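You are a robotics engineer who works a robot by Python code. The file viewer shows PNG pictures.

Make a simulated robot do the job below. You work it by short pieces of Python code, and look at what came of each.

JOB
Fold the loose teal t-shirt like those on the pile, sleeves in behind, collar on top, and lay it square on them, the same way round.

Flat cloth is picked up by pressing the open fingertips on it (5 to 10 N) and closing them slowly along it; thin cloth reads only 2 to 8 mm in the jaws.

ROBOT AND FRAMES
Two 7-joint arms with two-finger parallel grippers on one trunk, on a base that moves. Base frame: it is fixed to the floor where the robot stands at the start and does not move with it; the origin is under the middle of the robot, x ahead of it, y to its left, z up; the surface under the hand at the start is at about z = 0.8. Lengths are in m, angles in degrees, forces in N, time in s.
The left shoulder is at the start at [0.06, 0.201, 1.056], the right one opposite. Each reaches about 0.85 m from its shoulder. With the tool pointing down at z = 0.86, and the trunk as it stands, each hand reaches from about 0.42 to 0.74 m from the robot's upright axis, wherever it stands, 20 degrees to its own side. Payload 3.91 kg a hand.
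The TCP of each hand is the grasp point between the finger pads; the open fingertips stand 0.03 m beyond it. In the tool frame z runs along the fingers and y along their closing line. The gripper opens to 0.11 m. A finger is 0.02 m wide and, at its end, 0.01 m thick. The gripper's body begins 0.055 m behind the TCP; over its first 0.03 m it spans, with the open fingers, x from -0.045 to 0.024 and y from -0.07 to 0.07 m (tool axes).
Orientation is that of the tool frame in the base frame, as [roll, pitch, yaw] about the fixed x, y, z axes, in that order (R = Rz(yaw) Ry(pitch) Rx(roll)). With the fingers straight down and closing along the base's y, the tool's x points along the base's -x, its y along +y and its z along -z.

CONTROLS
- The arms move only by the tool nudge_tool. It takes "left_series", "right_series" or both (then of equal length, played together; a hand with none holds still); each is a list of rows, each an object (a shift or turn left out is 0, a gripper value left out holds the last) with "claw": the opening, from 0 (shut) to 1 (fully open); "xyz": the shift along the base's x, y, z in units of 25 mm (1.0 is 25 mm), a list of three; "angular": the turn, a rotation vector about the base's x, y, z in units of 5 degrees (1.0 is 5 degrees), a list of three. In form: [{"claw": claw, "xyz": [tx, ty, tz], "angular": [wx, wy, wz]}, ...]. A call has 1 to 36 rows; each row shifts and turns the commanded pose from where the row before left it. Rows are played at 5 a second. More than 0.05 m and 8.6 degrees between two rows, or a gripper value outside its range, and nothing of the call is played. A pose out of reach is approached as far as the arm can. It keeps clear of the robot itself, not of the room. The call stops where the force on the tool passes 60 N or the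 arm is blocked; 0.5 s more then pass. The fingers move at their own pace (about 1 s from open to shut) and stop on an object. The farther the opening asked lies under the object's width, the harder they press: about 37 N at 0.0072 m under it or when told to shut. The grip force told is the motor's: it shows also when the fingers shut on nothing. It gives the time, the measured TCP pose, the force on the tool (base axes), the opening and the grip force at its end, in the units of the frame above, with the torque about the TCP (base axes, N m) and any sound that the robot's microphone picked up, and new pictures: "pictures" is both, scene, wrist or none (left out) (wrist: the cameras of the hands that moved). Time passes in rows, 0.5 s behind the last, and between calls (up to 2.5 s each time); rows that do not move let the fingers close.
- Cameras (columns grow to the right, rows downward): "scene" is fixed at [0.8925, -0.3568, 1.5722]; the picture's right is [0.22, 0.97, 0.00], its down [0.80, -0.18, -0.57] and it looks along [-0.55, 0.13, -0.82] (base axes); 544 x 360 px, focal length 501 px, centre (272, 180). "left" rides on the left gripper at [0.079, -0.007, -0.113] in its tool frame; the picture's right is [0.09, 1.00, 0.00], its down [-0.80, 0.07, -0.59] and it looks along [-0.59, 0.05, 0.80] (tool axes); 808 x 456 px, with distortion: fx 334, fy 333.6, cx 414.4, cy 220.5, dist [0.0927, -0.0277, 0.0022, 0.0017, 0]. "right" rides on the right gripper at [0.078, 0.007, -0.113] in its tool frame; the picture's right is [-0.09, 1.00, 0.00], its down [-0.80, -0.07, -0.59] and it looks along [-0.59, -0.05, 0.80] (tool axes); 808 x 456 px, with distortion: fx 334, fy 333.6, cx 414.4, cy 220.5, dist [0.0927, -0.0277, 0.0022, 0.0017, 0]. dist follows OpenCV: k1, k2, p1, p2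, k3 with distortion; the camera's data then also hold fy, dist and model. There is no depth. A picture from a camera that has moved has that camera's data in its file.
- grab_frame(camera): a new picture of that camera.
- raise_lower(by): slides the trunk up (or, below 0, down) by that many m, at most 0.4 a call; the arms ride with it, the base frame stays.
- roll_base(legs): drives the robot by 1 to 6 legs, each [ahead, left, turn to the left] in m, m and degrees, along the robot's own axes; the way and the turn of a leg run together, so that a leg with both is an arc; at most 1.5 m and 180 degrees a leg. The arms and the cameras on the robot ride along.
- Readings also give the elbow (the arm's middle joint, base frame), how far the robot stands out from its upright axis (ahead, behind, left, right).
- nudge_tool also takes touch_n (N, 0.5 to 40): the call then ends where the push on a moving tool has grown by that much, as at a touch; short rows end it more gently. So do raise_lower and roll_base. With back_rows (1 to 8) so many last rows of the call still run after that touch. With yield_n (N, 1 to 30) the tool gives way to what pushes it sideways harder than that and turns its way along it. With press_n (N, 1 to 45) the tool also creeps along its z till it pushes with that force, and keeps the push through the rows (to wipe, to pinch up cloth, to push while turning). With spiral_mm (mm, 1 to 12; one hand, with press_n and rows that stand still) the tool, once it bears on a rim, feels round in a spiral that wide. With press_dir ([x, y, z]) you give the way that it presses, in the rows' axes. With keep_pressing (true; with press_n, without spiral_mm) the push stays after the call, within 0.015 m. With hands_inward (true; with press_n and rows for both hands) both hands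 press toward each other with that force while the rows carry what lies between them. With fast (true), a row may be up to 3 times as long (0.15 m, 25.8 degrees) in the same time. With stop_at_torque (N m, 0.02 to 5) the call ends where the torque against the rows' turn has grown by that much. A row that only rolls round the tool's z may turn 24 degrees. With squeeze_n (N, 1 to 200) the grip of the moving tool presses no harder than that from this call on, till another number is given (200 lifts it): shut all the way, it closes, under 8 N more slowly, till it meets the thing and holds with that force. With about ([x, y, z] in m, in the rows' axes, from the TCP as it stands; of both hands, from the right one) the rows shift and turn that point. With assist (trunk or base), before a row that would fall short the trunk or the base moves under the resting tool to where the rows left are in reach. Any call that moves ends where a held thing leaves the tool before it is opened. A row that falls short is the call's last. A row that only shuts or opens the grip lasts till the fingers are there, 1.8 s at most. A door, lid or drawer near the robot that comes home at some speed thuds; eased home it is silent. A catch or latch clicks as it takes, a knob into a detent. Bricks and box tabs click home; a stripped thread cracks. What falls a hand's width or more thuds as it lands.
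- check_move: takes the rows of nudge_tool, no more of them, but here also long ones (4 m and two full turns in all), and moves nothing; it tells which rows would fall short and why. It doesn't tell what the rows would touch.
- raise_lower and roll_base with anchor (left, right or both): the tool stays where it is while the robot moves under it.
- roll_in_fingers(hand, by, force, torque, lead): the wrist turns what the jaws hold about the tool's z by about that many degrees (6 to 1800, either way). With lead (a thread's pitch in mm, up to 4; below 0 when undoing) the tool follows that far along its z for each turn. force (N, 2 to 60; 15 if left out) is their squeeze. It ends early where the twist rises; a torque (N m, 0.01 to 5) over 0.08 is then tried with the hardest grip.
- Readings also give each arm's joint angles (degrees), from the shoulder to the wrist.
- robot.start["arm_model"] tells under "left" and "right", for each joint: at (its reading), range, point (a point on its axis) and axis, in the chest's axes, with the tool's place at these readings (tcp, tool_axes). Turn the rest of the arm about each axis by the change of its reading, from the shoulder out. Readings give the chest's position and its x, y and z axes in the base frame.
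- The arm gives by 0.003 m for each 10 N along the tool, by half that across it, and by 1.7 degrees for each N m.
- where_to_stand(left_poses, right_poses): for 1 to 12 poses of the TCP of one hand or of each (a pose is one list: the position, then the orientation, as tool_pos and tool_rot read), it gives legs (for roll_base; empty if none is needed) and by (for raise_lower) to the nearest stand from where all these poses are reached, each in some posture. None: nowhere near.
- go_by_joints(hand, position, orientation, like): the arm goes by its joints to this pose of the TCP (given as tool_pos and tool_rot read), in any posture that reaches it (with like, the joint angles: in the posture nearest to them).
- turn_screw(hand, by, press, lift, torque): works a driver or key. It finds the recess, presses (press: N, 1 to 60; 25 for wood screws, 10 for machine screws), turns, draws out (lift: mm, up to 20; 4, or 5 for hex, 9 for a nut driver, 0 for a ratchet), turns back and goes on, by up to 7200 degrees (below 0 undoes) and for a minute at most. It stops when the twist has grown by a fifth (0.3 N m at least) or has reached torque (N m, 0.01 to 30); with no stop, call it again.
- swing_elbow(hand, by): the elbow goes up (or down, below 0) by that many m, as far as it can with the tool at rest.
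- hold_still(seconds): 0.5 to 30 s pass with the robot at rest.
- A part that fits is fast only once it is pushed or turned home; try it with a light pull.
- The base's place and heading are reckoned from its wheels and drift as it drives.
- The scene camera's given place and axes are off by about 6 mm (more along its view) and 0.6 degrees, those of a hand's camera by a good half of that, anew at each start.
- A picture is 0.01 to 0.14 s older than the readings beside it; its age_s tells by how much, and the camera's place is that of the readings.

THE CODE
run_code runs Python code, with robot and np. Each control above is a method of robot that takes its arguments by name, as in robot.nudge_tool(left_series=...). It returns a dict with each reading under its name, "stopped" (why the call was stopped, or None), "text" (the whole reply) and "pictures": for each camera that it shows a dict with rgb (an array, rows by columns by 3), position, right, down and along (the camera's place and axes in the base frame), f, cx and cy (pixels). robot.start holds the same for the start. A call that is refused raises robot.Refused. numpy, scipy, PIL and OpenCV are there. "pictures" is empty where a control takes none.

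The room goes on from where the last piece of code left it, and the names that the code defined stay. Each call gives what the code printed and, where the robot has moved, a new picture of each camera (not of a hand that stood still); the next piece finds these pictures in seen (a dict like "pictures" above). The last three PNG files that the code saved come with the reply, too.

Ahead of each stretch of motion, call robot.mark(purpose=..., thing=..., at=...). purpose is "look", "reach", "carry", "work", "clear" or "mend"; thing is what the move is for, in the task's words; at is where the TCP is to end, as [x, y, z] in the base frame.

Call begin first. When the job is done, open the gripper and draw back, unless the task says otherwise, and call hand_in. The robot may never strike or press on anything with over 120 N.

Request:
begin()

```text
The code runs in /workdir/runs/start0.
time: 0.0
left_tool_pos: [0.3752, -0.0412, 1.1002]
left_tool_rot: [-180.0, -0.1, -180.0]
left_force: [0.0, 0.0, 0.0]
left_moment: [0.0, 0.0, 0.0]
left_opening: 0.1099
left_finger_force: 0.0
left_joint angles: [-47.1, 29.3, -3.1, 87.9, -13.0, 77.4, 48.6]
left_elbow: [0.173, 0.189, 1.374]
right_tool_pos: [0.3229, -0.4327, 1.0571]
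right_tool_rot: [179.9, 0.0, -180.0]
right_force: [0.0, 0.0, 0.0]
right_moment: [0.0, 0.0, 0.0]
right_opening: 0.1099
right_finger_force: 0.0
right_joint angles: [25.2, -1.1, -3.8, 102.9, -18.7, 69.2, -23.7]
right_elbow: [0.054, -0.315, 1.374]
trunk travel left (down, up): [-0.5, 0.09]
robot x, y, heading: [-0.0026, -0.0004, -0.0]
stands out: [0.43, 0.29, 0.3, 0.5]
chest position: [0.0013, -0.0011, 1.0553]
chest axes: [[1.0, 0.0, -0.0012], [0.0, 1.0, 0.001], [0.0012, -0.001, 1.0]]
at 0 s; pictures: scene, right, left
```

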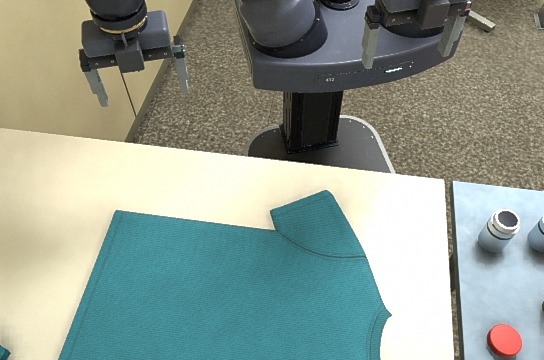

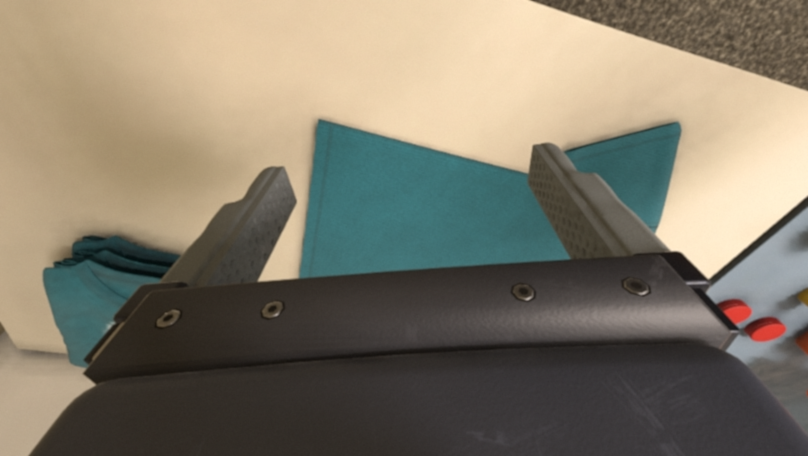

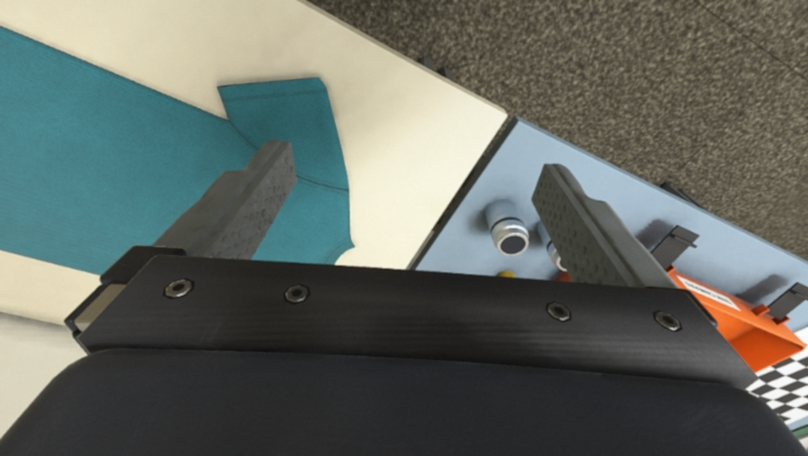

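```python
import numpy as np, cv2, json
from PIL import Image
S=robot.start
print(S.keys())
for k,v in S['pictures'].items():
    print(k,{a:(b if a!='rgb' else b.shape) for a,b in v.items()})
print(S['arm_model'])
print(S['text'])
for k,v in S['pictures'].items():
    im=Image.fromarray(v['rgb']); im=im.resize((im.width*2,im.height*2),Image.LANCZOS); im.save(f's0_{k}.png')
```

```text
dict_keys(['stopped', 'text', 'time', 'left_tool_pos', 'left_tool_rot', 'left_force', 'left_moment', 'left_opening', 'left_finger_force', 'left_joint angles', 'left_elbow', 'right_tool_pos', 'right_tool_rot', 'right_force', 'right_moment', 'right_opening', 'right_finger_force', 'right_joint angles', 'right_elbow', 'trunk travel left (down, up)', 'robot x, y, heading', 'stands out', 'chest position', 'chest axes', 'pictures', 'arm_model'])
scene {'position': array([ 0.8925, -0.3568,  1.5722]), 'right': array([0.2231, 0.9748, 0.    ]), 'down': array([ 0.8038, -0.184 , -0.5657]), 'along': array([-0.5514,  0.1262, -0.8246]), 'f': 500.9, 'cx': 272.0, 'cy': 180.0, 'age_s': 0.106, 'rgb': (360, 544, 3)}
right {'position': array([ 0.2437, -0.4264,  1.1707]), 'right': array([0.0871, 0.9962, 0.0015]), 'down': array([ 0.8019, -0.071 ,  0.5932]), 'along': array([ 0.5912, -0.0505, -0.805 ]), 'f': 334.0, 'cx': 414.4, 'cy': 220.5, 'fy': 333.6, 'dist': array([ 0.0927, -0.0277,  0.0022,  0.0017,  0.    ]), 'model': 'radial', 'age_s': 0.091, 'rgb': (456, 808, 3)}
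left {'position': array([ 0.298 , -0.0476,  1.2145]), 'right': array([-0.0882,  0.9961,  0.001 ]), 'down': array([0.8021, 0.0704, 0.5931]), 'along': array([ 0.5907,  0.0532, -0.8052]), 'f': 334.0, 'cx': 414.4, 'cy': 220.5, 'fy': 333.6, 'dist': array([ 0.0927, -0.0277,  0.0022,  0.0017,  0.    ]), 'model': 'radial', 'age_s': 0.101, 'rgb': (456, 808, 3)}
{'left': {'at': [-47.09, 29.32, -3.13, 87.85, -13.01, 77.41, 48.64], 'range': [[-129.0, 129.0], [-84.0, 118.0], [-147.0, 147.0], [2.0, 152.0], [-164.0, 164.0], [-115.0, 115.0], [-172.0, 172.0]], 'point': [[0.0589, 0.1471, -0.151], [0.0587, 0.2025, 0.0001], [0.0924, 0.1987, 0.0957], [0.171, 0.19, 0.3187], [0.2354, 0.1168, 0.297], [0.3723, -0.0387, 0.2511], [0.3723, -0.0388, 0.1811]], 'axis': [[-0.0011, 0.3438, 0.939], [0.7327, 0.6394, -0.2332], [-0.3322, 0.0369, -0.9425], [0.6992, 0.6803, -0.2198], [-0.645, 0.7329, 0.2164], [0.7507, 0.6607, -0.0001], [-0.0011, 0.0013, 1.0]], 'slides': [False, False, False, False, False, False, False], 'tcp': [0.3725, -0.039, 0.0461], 'tool_axes': [[-1.0, 0.0002, -0.0011], [0.0002, 1.0, -0.0013], [0.0011, -0.0013, -1.0]]}, 'right': {'at': [25.16, -1.06, -3.81, 102.87, -18.75, 69.2, -23.68], 'range': [[-129.0, 129.0], [-84.0, 118.0], [-147.0, 147.0], [2.0, 152.0], [-164.0, 164.0], [-115.0, 115.0], [-172.0, 172.0]], 'point': [[0.0589, -0.1453, -0.1507], [0.0587, -0.2003, 0.0005], [0.0569, -0.2343, 0.096], [0.0527, -0.3134, 0.319], [0.1382, -0.3509, 0.2837], [0.32, -0.4305, 0.2087], [0.3201, -0.4305, 0.1387]], 'axis': [[0.0011, 0.342, -0.9397], [0.4248, 0.8505, 0.31], [-0.0179, -0.3345, 0.9422], [0.484, 0.8217, 0.3009], [0.8569, -0.3753, -0.3534], [0.4013, 0.916, 0.0003], [0.0017, -0.0004, -1.0]], 'slides': [False, False, False, False, False, False, False], 'tcp': [0.3204, -0.4306, 0.0037], 'tool_axes':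 [[-1.0, -0.0004, -0.0017], [-0.0004, 1.0, -0.0004], [0.0017, -0.0004, -1.0]]}}
time: 0.0
left_tool_pos: [0.3752, -0.0412, 1.1002]
left_tool_rot: [-180.0, -0.1, -180.0]
left_force: [0.0, 0.0, 0.0]
left_moment: [0.0, 0.0, 0.0]
left_opening: 0.1099
left_finger_force: 0.0
left_joint angles: [-47.1, 29.3, -3.1, 87.9, -13.0, 77.4, 48.6]
left_elbow: [0.173, 0.189, 1.374]
right_tool_pos: [0.3229, -0.4327, 1.0571]
right_tool_rot: [179.9, 0.0, -180.0]
right_force: [0.0, 0.0, 0.0]
right_moment: [0.0, 0.0, 0.0]
right_opening: 0.1099
right_finger_force: 0.0
right_joint angles: [25.2, -1.1, -3.8, 102.9, -18.7, 69.2, -23.7]
right_elbow: [0.054, -0.315, 1.374]
trunk travel left (down, up): [-0.5, 0.09]
robot x, y, heading: [-0.0026, -0.0004, -0.0]
stands out: [0.43, 0.29, 0.3, 0.5]
chest position: [0.0013, -0.0011, 1.0553]
chest axes: [[1.0, 0.0, -0.0012], [0.0, 1.0, 0.001], [0.0012, -0.001, 1.0]]
at 0 s; pictures: s0_scene.png, s0_right.png, s0_left.png
```

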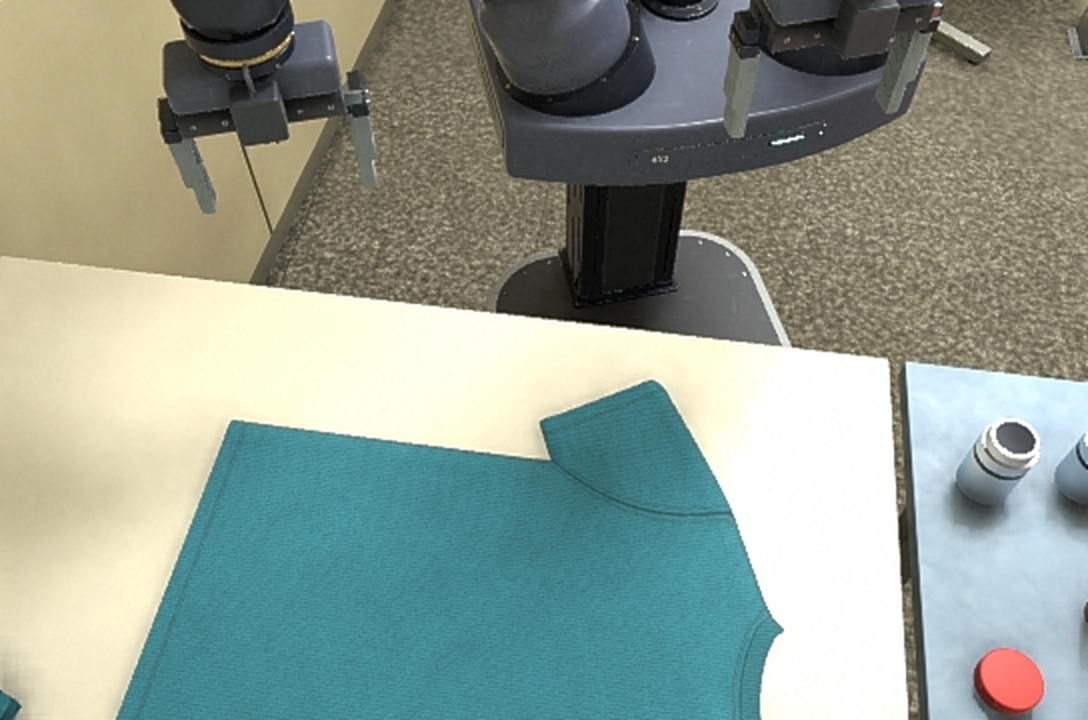

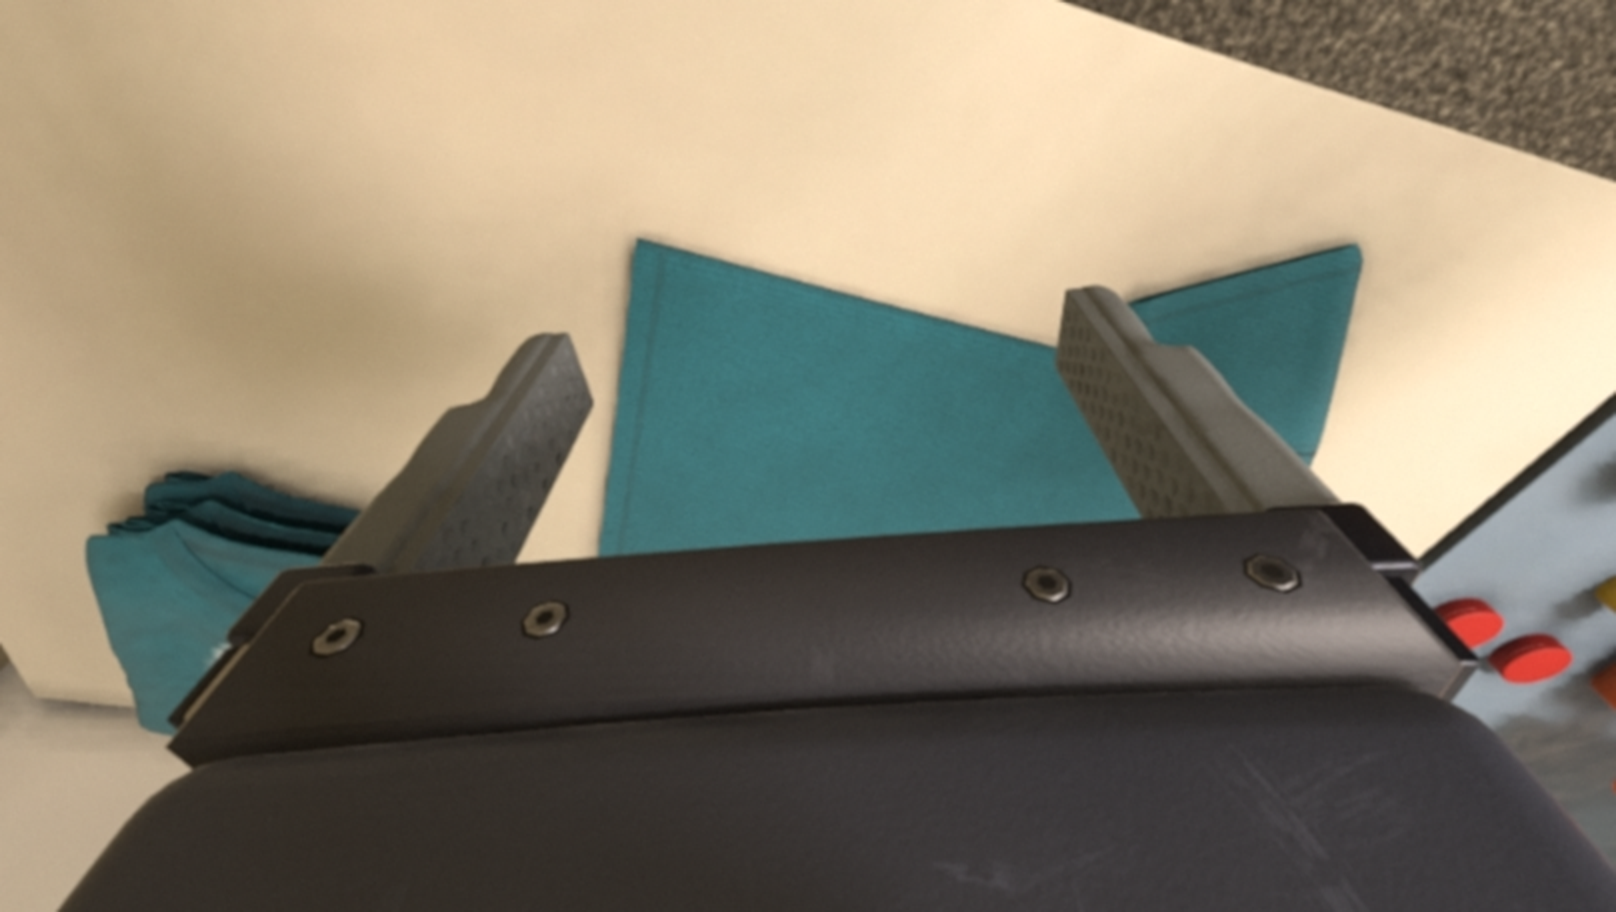

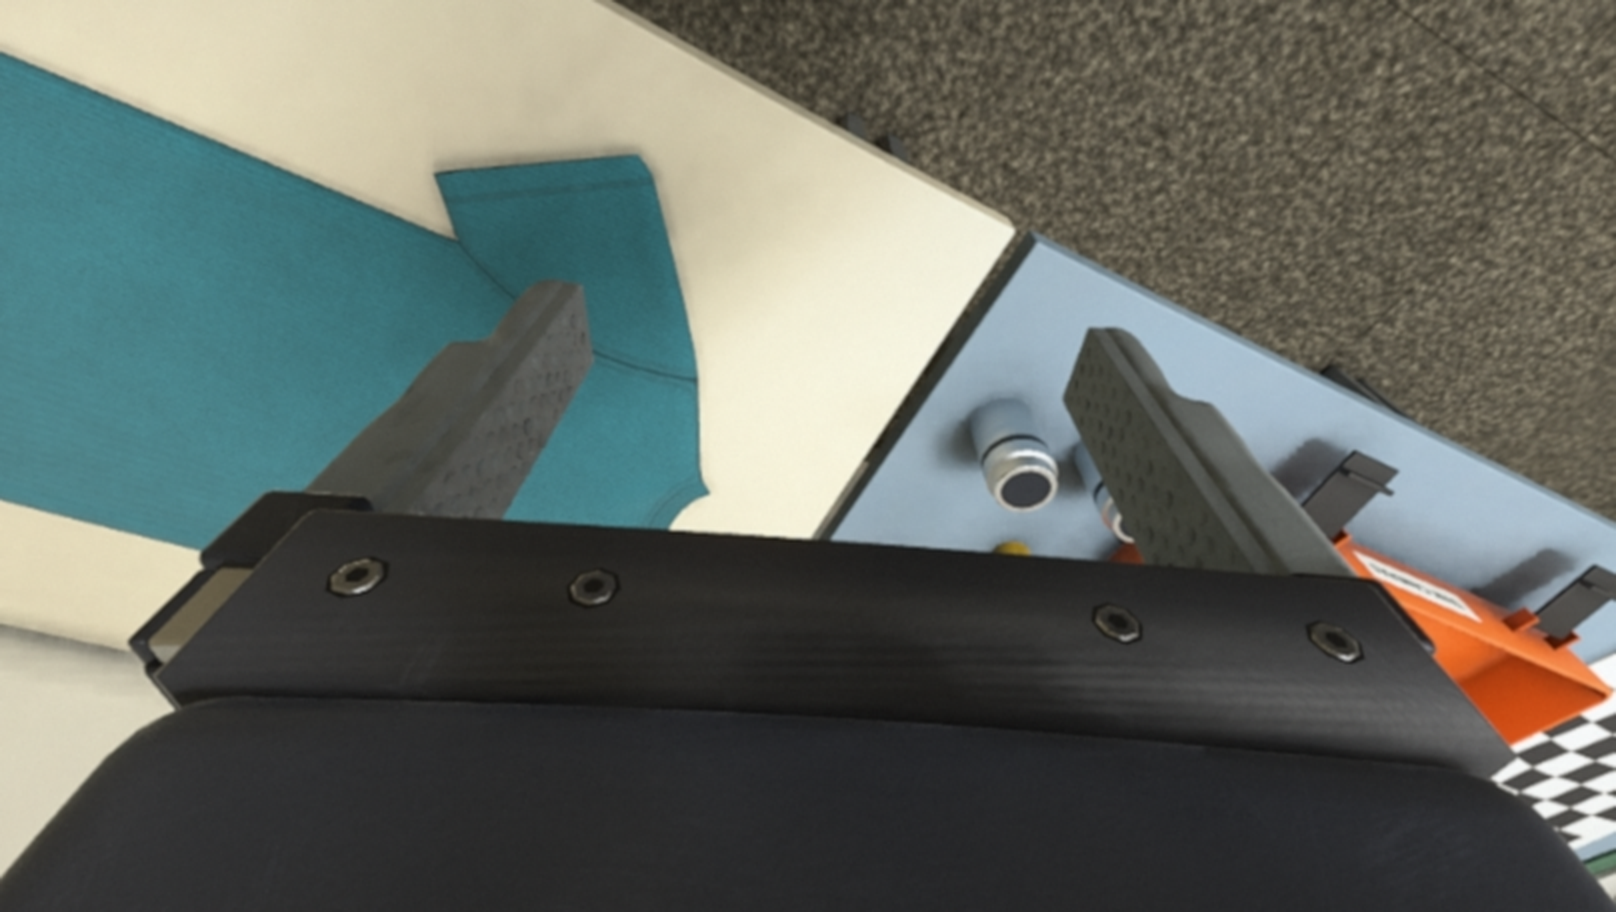

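```python
from PIL import ImageDraw
def ray(c,u,v):
    if 'dist' in c:
        K=np.array([[c['f'],0,c['cx']],[0,c['fy'],c['cy']],[0,0,1]])
        p=cv2.undistortPointsIter(np.array([[[u,v]]],float),K,np.array(c['dist']),None,None,(3,50,1e-9))[0,0]
    else: p=[(u-c['cx'])/c['f'],(v-c['cy'])/c['f']]
    d=c['right']*p[0]+c['down']*p[1]+c['along']
    return d/np.linalg.norm(d)
def hit(c,u,v,z=0.8):
    d=ray(c,u,v); return c['position']+d*(z-c['position'][2])/d[2]
def proj(c,P):
    P=np.asarray(P,float); d=P-c['position']
    Z=d@c['along']; x=(d@c['right'])/Z; y=(d@c['down'])/Z
    bad=Z<0.01
    if 'dist' in c:
        k1,k2,p1,p2,k3=c['dist']; r2=x*x+y*y; bad=bad|(r2>2.6)
        f=1+k1*r2+k2*r2*r2
        x,y=x*f+2*p1*x*y+p2*(r2+2*x*x), y*f+p1*(r2+2*y*y)+2*p2*x*y
    u=c['f']*x+c['cx']; v=c.get('fy',c['f'])*y+c['cy']
    return np.where(bad,-1e4,u),np.where(bad,-1e4,v)
def tri(obs):
    A=np.zeros((3,3));b=np.zeros(3)
    for c,u,v in obs:
        d=ray(c,u,v);M=np.eye(3)-np.outer(d,d);A+=M;b+=M@c['position']
    P=np.linalg.solve(A,b)
    return P,[float(np.linalg.norm(np.cross(P-c['position'],ray(c,u,v)))) for c,u,v in obs]
def ortho(c,z=0.8,x0=0.1,x1=1.1,y0=-1.2,y1=0.3,s=1000,grid=True):
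    # picture: up = +x, left = +y
    xs=x1-np.arange(int((x1-x0)*s))/s; ys=y1-np.arange(int((y1-y0)*s))/s
    X,Y=np.meshgrid(xs,ys,indexing='ij')
    u,v=proj(c,np.stack([X,Y,np.full_like(X,z)],-1))
    im=cv2.remap(c['rgb'],u.astype(np.float32),v.astype(np.float32),cv2.INTER_CUBIC)
    im=Image.fromarray(im)
    if grid:
        d=ImageDraw.Draw(im,'RGBA')
        for x in np.arange(np.ceil(x0*10)/10,x1,0.1):
            d.line([(0,(x1-x)*s),(im.width,(x1-x)*s)],fill=(255,0,0,70)); d.text((2,(x1-x)*s),f'x{x:.1f}',fill=(255,0,0,255))
        for y in np.arange(np.ceil(y0*10)/10,y1,0.1):
            d.line([((y1-y)*s,0),((y1-y)*s,im.height)],fill=(255,0,0,70)); d.text(((y1-y)*s+2,2),f'y{y:.1f}',fill=(255,0,0,255))
    return im
P0=S['pictures']
print(tri([(P0['scene'],116,210.5),(P0['right'],319.5,119.5)]))
print(tri([(P0['scene'],327,190),(P0['right'],679,122),(P0['left'],320,77.5)]))
print(tri([(P0['scene'],270.3,210.5),(P0['left'],217.5,86.5)]))
print(tri([(P0['scene'],391.5,315),(P0['left'],355,246)]))
print(tri([(P0['scene'],444,179.5),(P0['left'],507,115)]))
for k in P0: ortho(P0[k]).save(f'o_{k}.png')
```

```text
(array([ 0.36995515, -0.53698618,  0.79080447]), [0.008487833841882201, 0.008487833841882144])
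(array([ 0.41187545, -0.1453468 ,  0.79058385]), [0.004280194441181702, 0.0006266492203962228, 0.004644796208455664])
(array([ 0.43366622, -0.26071583,  0.79649884]), [0.006290751117998499, 0.006290751117998565])
(array([ 0.66785053, -0.11179368,  0.79397533]), [0.001283192656378075, 0.001283192656378128])
(array([0.43634221, 0.08514654, 0.781864  ]), [0.00028074323652587107, 0.000280743236525754])
at 0 s; pictures: o_scene.png, o_right.png, o_left.png
```

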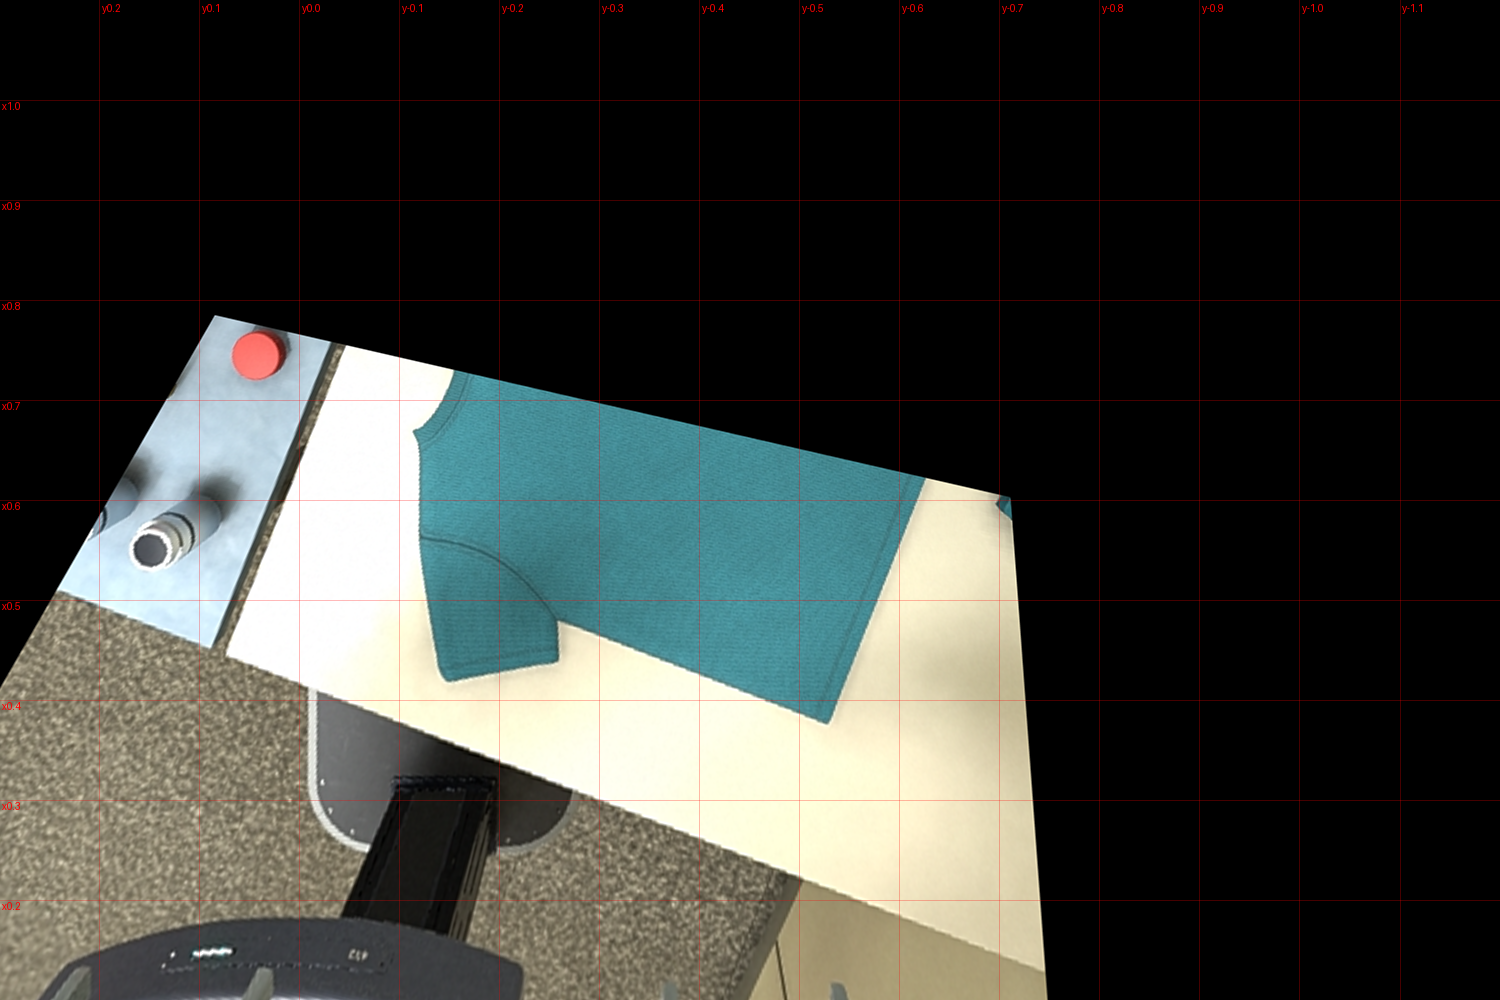

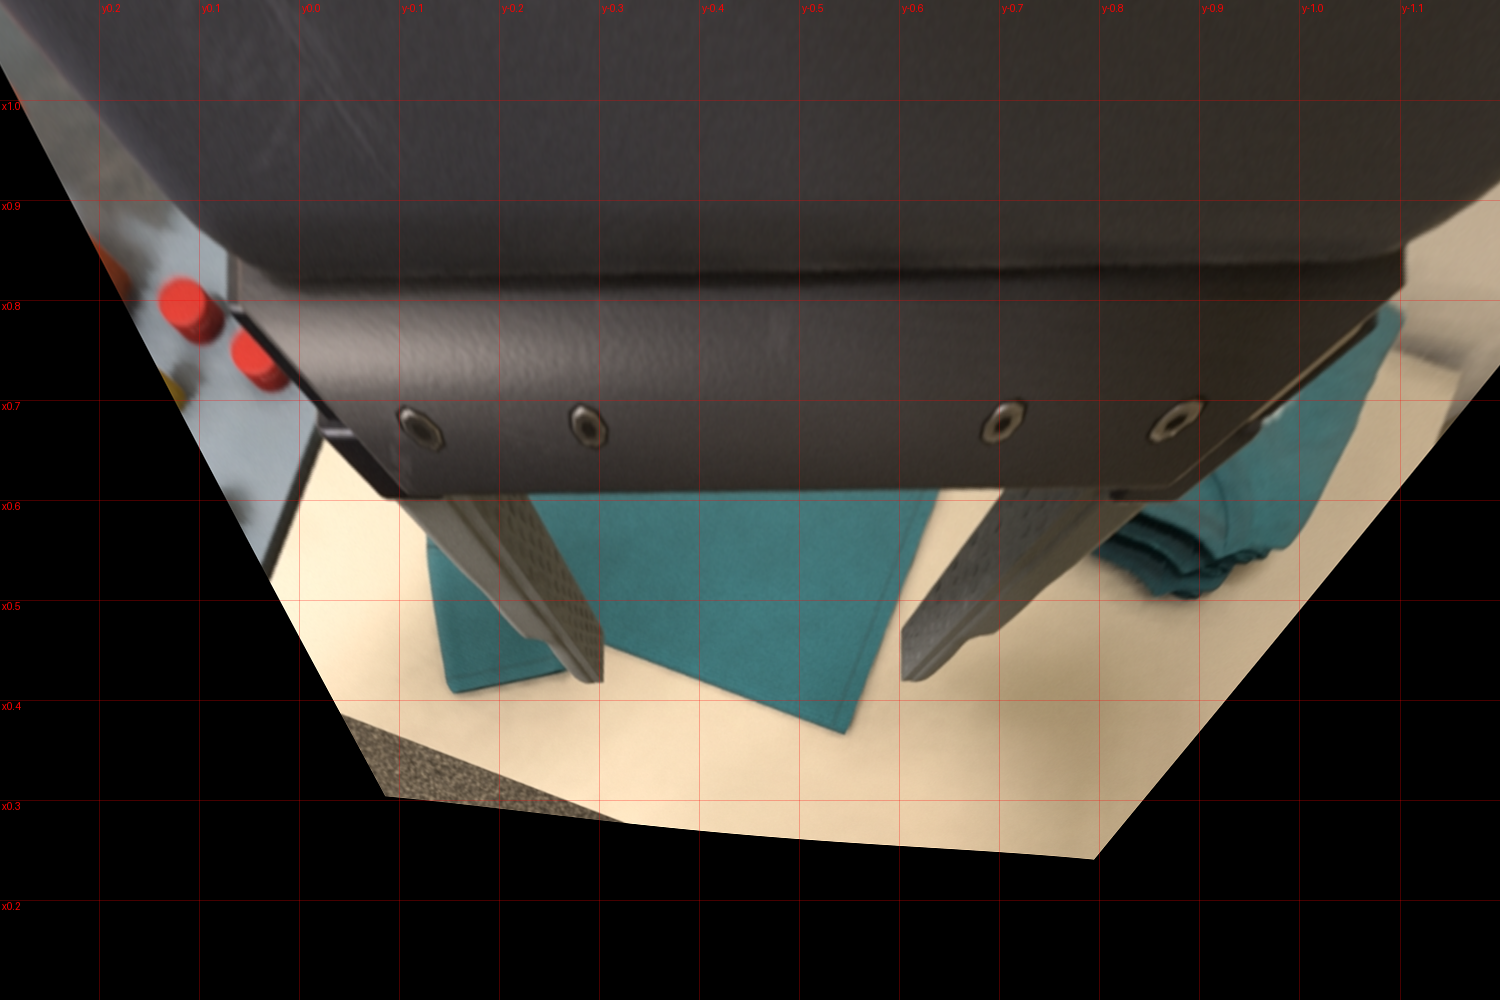

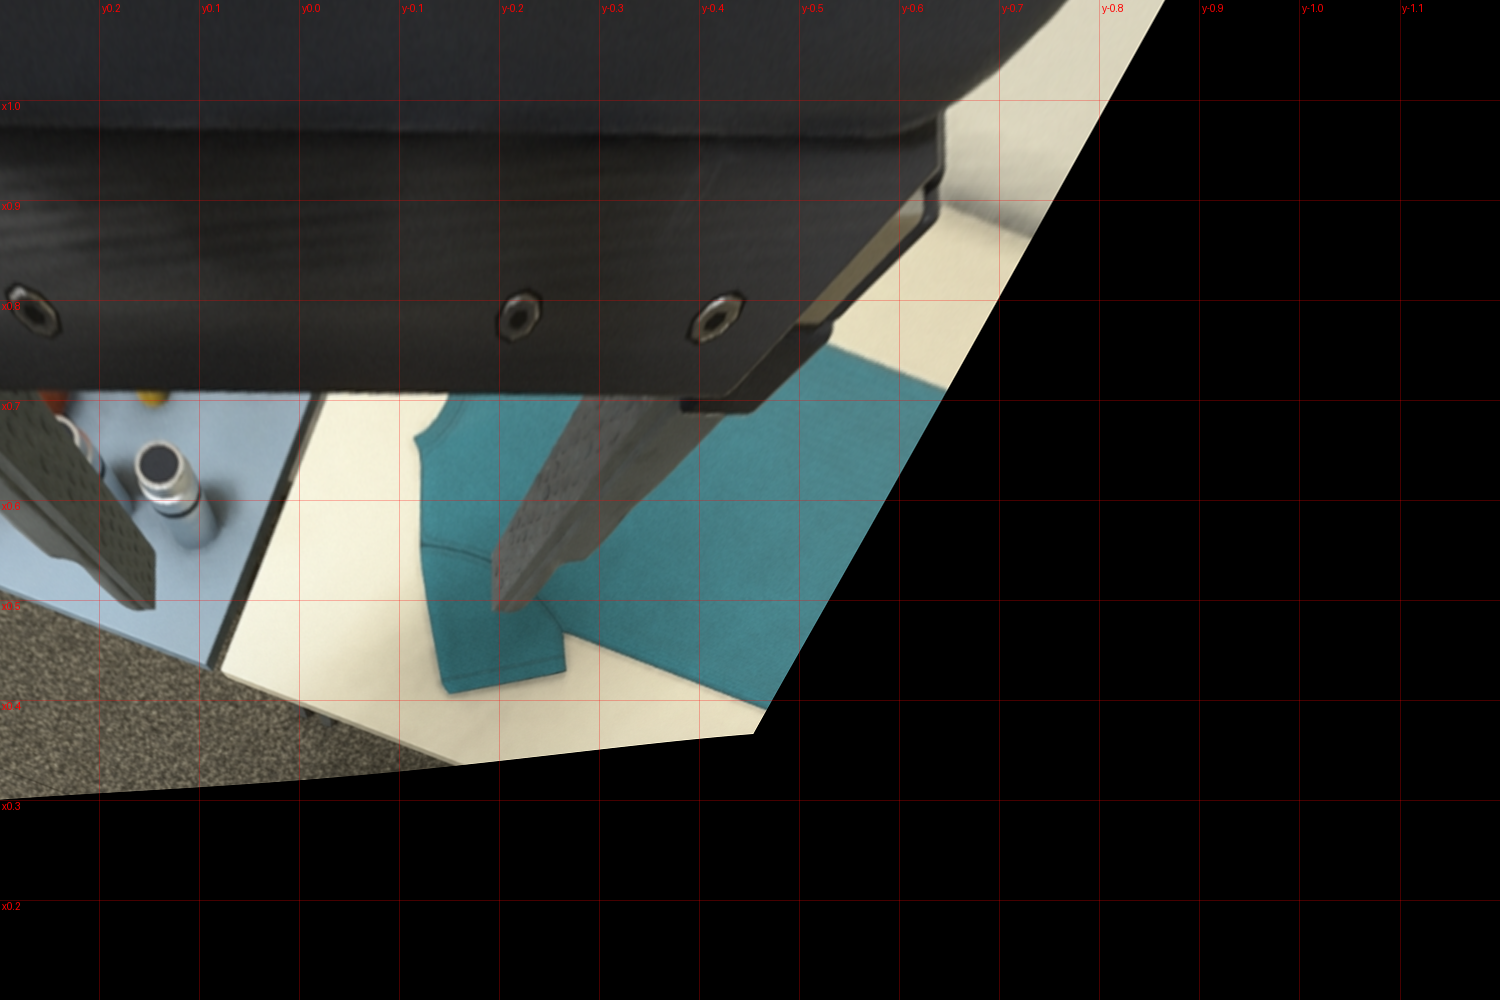

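```python
from scipy.spatial.transform import Rotation as Rot
from scipy.optimize import least_squares
# table edge direction
for k,pts in [('right',[(531,1),(807,91)]),('left',[(300,1),(505,114)]),('scene',[(0,128),(444,179)])]:
    a,b=[hit(P0[k],*p) for p in pts]; d=b-a; print(k,a.round(3),b.round(3),np.degrees(np.arctan2(d[1],d[0]))-90)
TH=np.radians(-20)
U=np.array([np.cos(TH),np.sin(TH),0]);V=np.array([-np.sin(TH),np.cos(TH),0]);Z=np.array([0,0,1.])
T=np.stack([U,V,Z],1)
def t2b(p): return T@np.asarray(p,float)
def b2t(p): return T.T@np.asarray(p,float)
for n,k,p,z in [('hem near','right',(319.5,119.5),.8),('hem near','scene',(116,210.5),.8),('cuff top','right',(679,122),.8),('cuff top','left',(320,77.5),.8),('cuff top','scene',(327,190),.8),
  ('cuff bot','left',(217.5,86.5),.8),('armpit','left',(229,120),.8),('shoulder','left',(349,190),.8),('collar','left',(355,246),.8),('far edge','left',(0,251),.8),('far edge','left',(98,273),.8),('near edge','left',(0,26),.8),
  ('near edge','right',(528,173),.8),('hem','right',(299.5,277),.8),('table corner','left',(507,115),.8),('wall','left',(0,312),.8),('wall','left',(60,323),.8),('wall','right',(17,348),.8),('wall','right',(60,352),.8),('wallR','right',(1,325),.8),
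  ('floorwall','scene',(134,143),0),('floorwall','scene',(196,15),0),('edge','right',(531,1),.8),('edge','right',(807,91),.8)]:
    print(n,k,b2t(hit(P0[k],*p,z)).round(3))
AM=S['arm_model']
def fk(hand,q):
    m=AM[hand]; R=np.eye(3); t=np.zeros(3); pts=[]
    for i in range(7):
        a=np.array(m['axis'][i]);a/=np.linalg.norm(a);p=np.array(m['point'][i])
        pts.append(R@p+t)
        Ri=Rot.from_rotvec(a*np.radians(q[i]-m['at'][i])).as_matrix()
        t=t+R@(p-Ri@p); R=R@Ri
    return R@np.array(m['tcp'])+t, R@np.array(m['tool_axes']).T, pts
print(fk('left',AM['left']['at'])[:2])
print(robot.where_to_stand(left_poses=[list(t2b([0.45,-0.03,0.83]))+[180,0,160],list(t2b([0.78,-0.03,0.84]))+[180,0,160]],right_poses=[list(t2b([0.545,-0.36,0.83]))+[180,0,160],list(t2b([0.69,-0.36,0.84]))+[180,0,160]]))
print(robot.where_to_stand(left_poses=[list(t2b([0.97,-0.03,0.83]))+[180,0,160],list(t2b([0.65,-0.03,0.84]))+[180,0,160]],right_poses=[list(t2b([0.88,-0.36,0.83]))+[180,0,160],list(t2b([0.74,-0.36,0.84]))+[180,0,160]]))
print(robot.where_to_stand(left_poses=[list(t2b([0.81,-0.65,0.88]))+[180,0,160]],right_poses=[list(t2b([0.98,-0.65,0.88]))+[180,0,160]]))
```

```text
right [ 0.279 -0.323  0.8  ] [ 0.387 -0.04   0.8  ] -20.993039360090492
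left [ 0.336 -0.16   0.8  ] [0.429 0.077 0.8  ] -21.42093036251444
scene [ 0.13  -0.744  0.8  ] [0.446 0.076 0.8  ] -21.049816014678186
hem near right [ 0.53  -0.385  0.8  ]
hem near scene [ 0.536 -0.365  0.8  ]
cuff top right [ 0.435 -0.003  0.8  ]
cuff top left [0.433 0.001 0.8  ]
cuff top scene [0.445 0.008 0.8  ]
cuff bot left [ 0.494 -0.102  0.8  ]
armpit left [ 0.53  -0.086  0.8  ]
shoulder left [0.563 0.078 0.8  ]
collar left [0.66  0.121 0.8  ]
far edge left [ 0.892 -0.365  0.8  ]
far edge left [ 0.888 -0.238  0.8  ]
near edge left [ 0.527 -0.304  0.8  ]
near edge right [ 0.532 -0.13   0.8  ]
hem right [ 0.79 -0.39  0.8 ]
table corner left [0.377 0.222 0.8  ]
wall left [ 1.062 -0.392  0.8  ]
wall left [ 1.057 -0.304  0.8  ]
wall right [ 1.08  -0.842  0.8  ]
wall right [ 1.077 -0.777  0.8  ]
wallR right [ 1.015 -0.843  0.8  ]
floorwall scene [-0.22  -0.735  0.   ]
floorwall scene [-1.04  -0.656  0.   ]
edge right [ 0.372 -0.208  0.8  ]
edge right [0.378 0.095 0.8  ]
(array([ 0.3725, -0.039 ,  0.0461]), array([[-1.0e+00,  2.0e-04,  1.1e-03],
       [ 2.0e-04,  1.0e+00, -1.3e-03],
       [-1.1e-03, -1.3e-03, -1.0e+00]]))
{'stopped': None, 'text': 'legs: [[0.225, -0.3, 0.0]]\nby: -0.2', 'legs': [[0.225, -0.3, 0.0]], 'by': -0.2, 'pictures': {}}
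{'stopped': None, 'text': 'legs: [[0.3, -0.225, 0.0], [0.0, 0.0, -30.0]]\nby: -0.2', 'legs': [[0.3, -0.225, 0.0], [0.0, 0.0, -30.0]], 'by': -0.2, 'pictures': {}}
{'stopped': None, 'text': 'legs: None\nby: None', 'legs': None, 'by': None, 'pictures': {}}
at 0 s; pictures: scene
```

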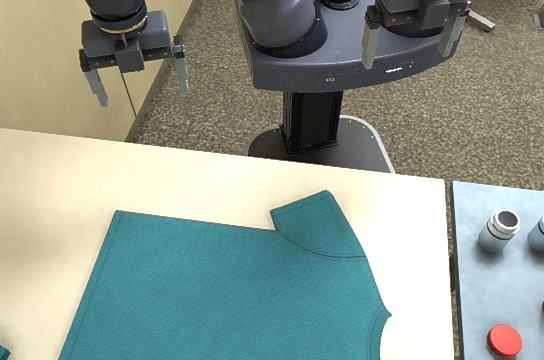

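```python
R0=np.array([[-1,0,0],[0,1,0],[0,0,-1.]])
def Rt(yaw=0,tilt=0,side=0):
    # in table/robot frame: yaw about z of the default down pose, then tilt (fingers toward +u), side (fingers toward +v)
    return Rot.from_euler('x',side,degrees=True).as_matrix()@Rot.from_euler('y',-tilt,degrees=True).as_matrix()@Rot.from_euler('z',yaw,degrees=True).as_matrix()@R0
def ik(hand,p,R,q0=None,n=6):
    m=AM[hand]; lo,hi=np.array(m['range']).T; lo=lo+4;hi=hi-4; lo[3]=12
    best=None; rng=np.random.default_rng(0)
    for i in range(n):
        q=np.array(q0 if q0 is not None else m['at'],float)+(rng.normal(0,35,7) if i else 0); q=np.clip(q,lo+1,hi-1)
        def f(x):
            a,B,_=fk(hand,x); return np.r_[(a-p)*10,Rot.from_matrix(B@R.T).as_rotvec(),1e-5*(x-q)]
        r=least_squares(f,q,bounds=(lo,hi),max_nfev=60)
        e=np.linalg.norm(r.fun[:6])
        if best is None or e<best[0]: best=(e,r.x)
        if e<0.005: break
    return best
for zc in (1.145,1.055,0.955):
  for tilt in (0,15,30,45):
    row=[]
    for x in np.arange(0.25,0.92,0.05):
        e,q=ik('left',np.array([x,0.15,0.83-zc]),Rt(0,tilt),n=2); row.append(f'{x:.2f}' if e<0.01 else '  - ')
    print(zc,tilt,' '.join(row))
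Image.fromarray(P0['right']['rgb'][200:400,0:220]).resize((1100,1000),Image.LANCZOS).save('a.png')
Image.fromarray(P0['scene']['rgb'][0:200,200:544]).resize((1376,800),Image.LANCZOS).save('b.png')
```

```text
1.145 0 0.25 0.30 0.35 0.40 0.45 0.50 0.55 0.60 0.65   -    -    -    -    - 
1.145 15 0.25 0.30 0.35 0.40 0.45 0.50 0.55 0.60 0.65 0.70   -    -    -    - 
1.145 30   -  0.30 0.35 0.40 0.45 0.50 0.55 0.60 0.65 0.70 0.75   -    -    - 
1.145 45   -    -    -    -    -  0.50 0.55 0.60 0.65 0.70 0.75 0.80   -    - 
1.055 0 0.25 0.30 0.35 0.40 0.45 0.50 0.55 0.60 0.65 0.70   -    -    -    - 
1.055 15   -  0.30 0.35 0.40 0.45 0.50 0.55 0.60 0.65 0.70 0.75   -    -    - 
1.055 30   -    -  0.35 0.40 0.45 0.50 0.55 0.60 0.65 0.70 0.75 0.80   -    - 
1.055 45   -    -    -  0.40 0.45 0.50 0.55 0.60 0.65 0.70 0.75 0.80   -    - 
0.955 0 0.25 0.30 0.35 0.40 0.45 0.50 0.55 0.60 0.65 0.70   -    -    -    - 
0.955 15   -  0.30 0.35 0.40 0.45 0.50 0.55 0.60 0.65 0.70 0.75   -    -    - 
0.955 30   -    -  0.35 0.40 0.45 0.50 0.55 0.60 0.65 0.70 0.75 0.80   -    - 
0.955 45   -    -    -  0.40 0.45 0.50 0.55 0.60 0.65 0.70 0.75 0.80   -    -
at 0 s; pictures: a.png, b.png
```

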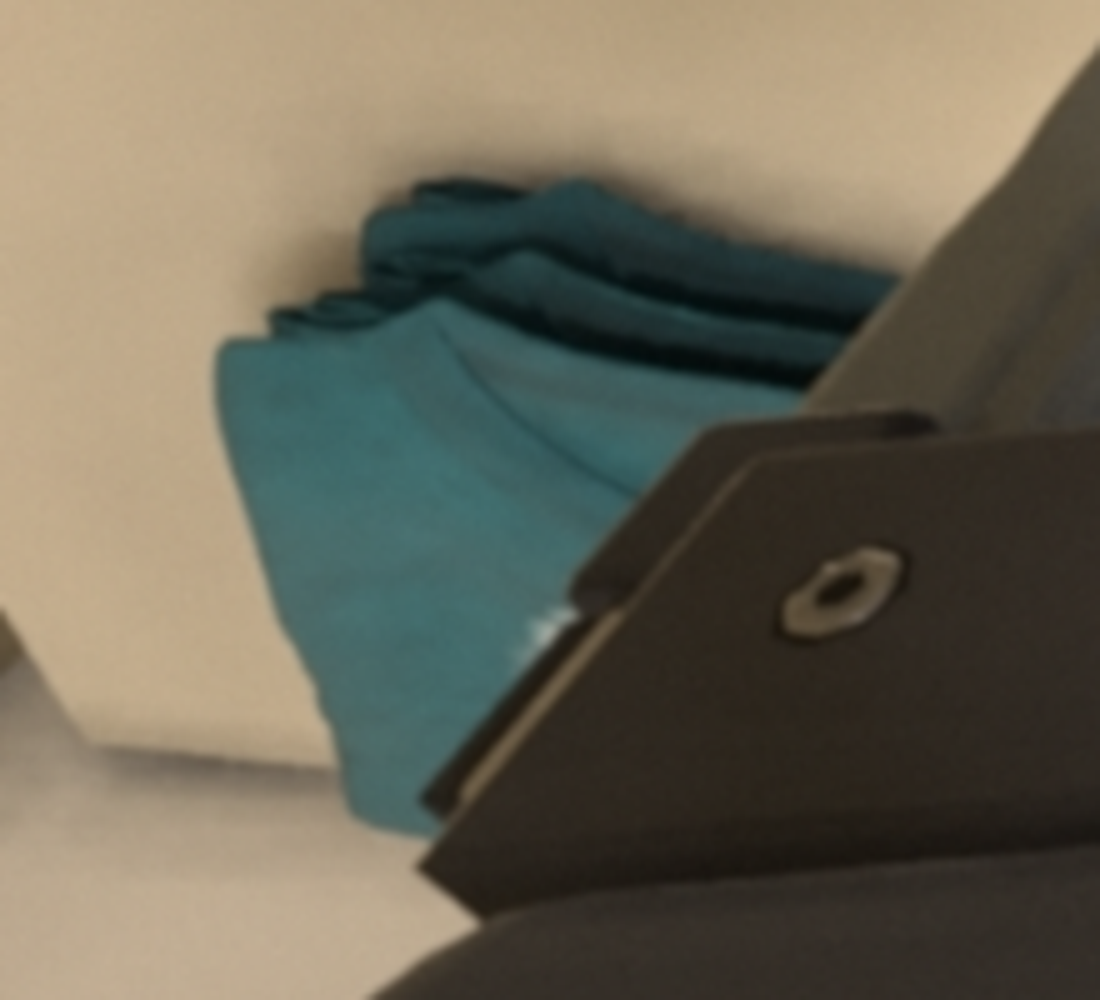

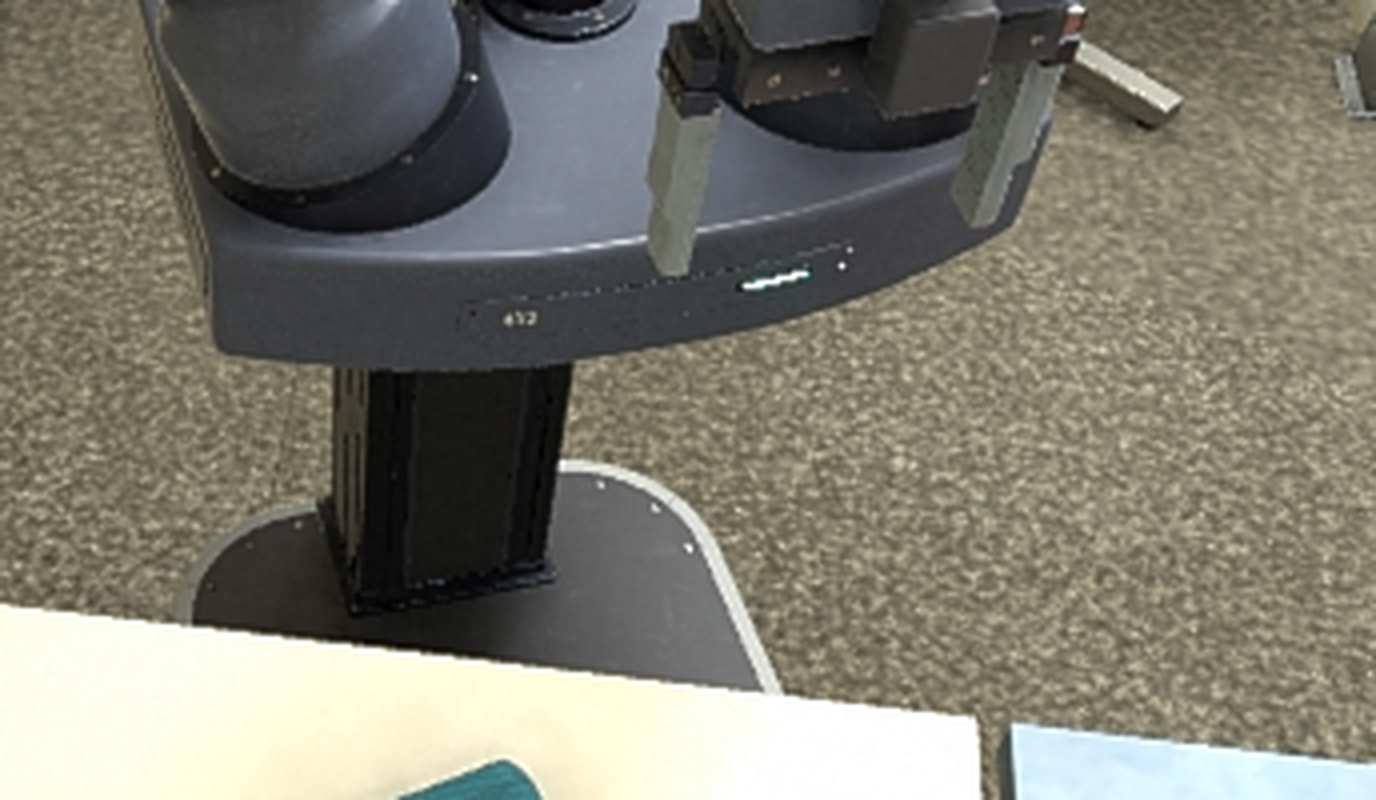

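```python
last=dict(S)
def upd(r):
    global last
    for k,v in r.items():
        if k!='pictures': last[k]=v
    return r
def pose(h):
    return b2t(last[h+'_tool_pos']), T.T@Rot.from_euler('xyz',last[h+'_tool_rot'],degrees=True).as_matrix()
def show(r=None):
    print('t',last['time'],'stopped',last['stopped'],'base',b2t(list(last['robot x, y, heading'][:2])+[0])[:2].round(3),last['robot x, y, heading'][2],'chest z',last['chest position'][2])
    for h in ('left','right'):
        p,R=pose(h); print(h,p.round(4),'zdir',R[:,2].round(2),'ydir',R[:,1].round(2),'F',b2t(last[h+'_force']).round(1),'open',last[h+'_opening'],'grip',last[h+'_finger_force'],'q',last[h+'_joint angles'],'elbow',b2t(last[h+'_elbow']).round(2))
def leg_to(u,v,head):
    x,y,h=last['robot x, y, heading']; d=t2b([u,v,0])[:2]-[x,y]
    c,s=np.cos(np.radians(h)),np.sin(np.radians(h)); d=np.array([[c,s],[-s,c]])@d
    th=np.radians(head-h)
    if abs(th)>1e-3:
        Vm=np.array([[np.sin(th),-(1-np.cos(th))],[1-np.cos(th),np.sin(th)]])/th; d=np.linalg.solve(Vm,d)
    return [float(d[0]),float(d[1]),float(np.degrees(th))]
def orthoT(c,z=0.8,u0=0.3,u1=1.15,v0=-0.9,v1=0.3,s=1200,grid=True,step=0.05):
    us=u1-np.arange(int((u1-u0)*s))/s; vs=v1-np.arange(int((v1-v0)*s))/s
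    A,B=np.meshgrid(us,vs,indexing='ij')
    x,y=proj(c,np.stack([A,B,np.full_like(A,z)],-1)@T.T)
    im=Image.fromarray(cv2.remap(c['rgb'],x.astype(np.float32),y.astype(np.float32),cv2.INTER_CUBIC))
    if grid:
        d=ImageDraw.Draw(im,'RGBA')
        for a in np.arange(np.ceil(u0/step-1e-6)*step,u1,step):
            d.line([(0,(u1-a)*s),(im.width,(u1-a)*s)],fill=(255,0,0,60)); d.text((2,(u1-a)*s),f'u{a:.2f}',fill=(255,0,0,255))
        for b in np.arange(np.ceil(v0/step-1e-6)*step,v1,step):
            d.line([((v1-b)*s,0),((v1-b)*s,im.height)],fill=(255,0,0,60)); d.text(((v1-b)*s+2,2),f'v{b:.2f}',fill=(255,0,0,255))
    return im
L=leg_to(0.13,-0.2,-20.5); print(L)
robot.mark(purpose='reach',thing='loose teal t-shirt',at=list(t2b([0.47,-0.02,0.83])))
r=upd(robot.roll_base(legs=[L])); show(); print(r['text'])
```

```text
[0.0972576559950856, -0.21943898896987224, -20.5]
t 2.1 stopped None base [ 0.138 -0.2  ] -20.9 chest z 1.0553
left [ 0.5105 -0.2512  1.1001] zdir [-0.  0. -1.] ydir [0.02 1.   0.  ] F [ 0.1 -0.2 -0.2] open 0.1099 grip 0.1 q [-47.1, 29.4, -3.1, 87.8, -13.0, 77.5, 48.6] elbow [ 0.31 -0.02  1.37]
right [ 0.4522 -0.6418  1.057 ] zdir [-0.  0. -1.] ydir [0.02 1.   0.  ] F [-0.1  0.3  0. ] open 0.1099 grip 0.0 q [25.2, -1.0, -3.8, 102.8, -18.7, 69.3, -23.7] elbow [ 0.19 -0.52  1.37]
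time: 2.1
left_tool_pos: [0.3938, -0.4106, 1.1001]
left_tool_rot: [179.9, -0.1, 159.1]
left_force: [0.0, -0.2, -0.2]
left_moment: [0.01, 0.0, -0.01]
left_opening: 0.1099
left_finger_force: 0.1
left_joint angles: [-47.1, 29.4, -3.1, 87.8, -13.0, 77.5, 48.6]
left_elbow: [0.287, -0.124, 1.374]
right_tool_pos: [0.2054, -0.7577, 1.057]
right_tool_rot: [179.8, -0.1, 159.1]
right_force: [0.0, 0.3, 0.0]
right_moment: [-0.05, 0.01, 0.01]
right_opening: 0.1099
right_finger_force: 0.0
right_joint angles: [25.2, -1.0, -3.8, 102.8, -18.7, 69.3, -23.7]
right_elbow: [-0.003, -0.552, 1.374]
trunk travel left (down, up): [-0.5, 0.09]
robot x, y, heading: [0.061, -0.2355, -20.9]
stands out: [0.43, 0.29, 0.3, 0.5]
chest position: [0.0588, -0.2396, 1.0553]
chest axes: [[0.9341, -0.3571, -0.0013], [0.3571, 0.9341, 0.0012], [0.0008, -0.0016, 1.0]]
at 2 s; pictures: scene, right, left
```

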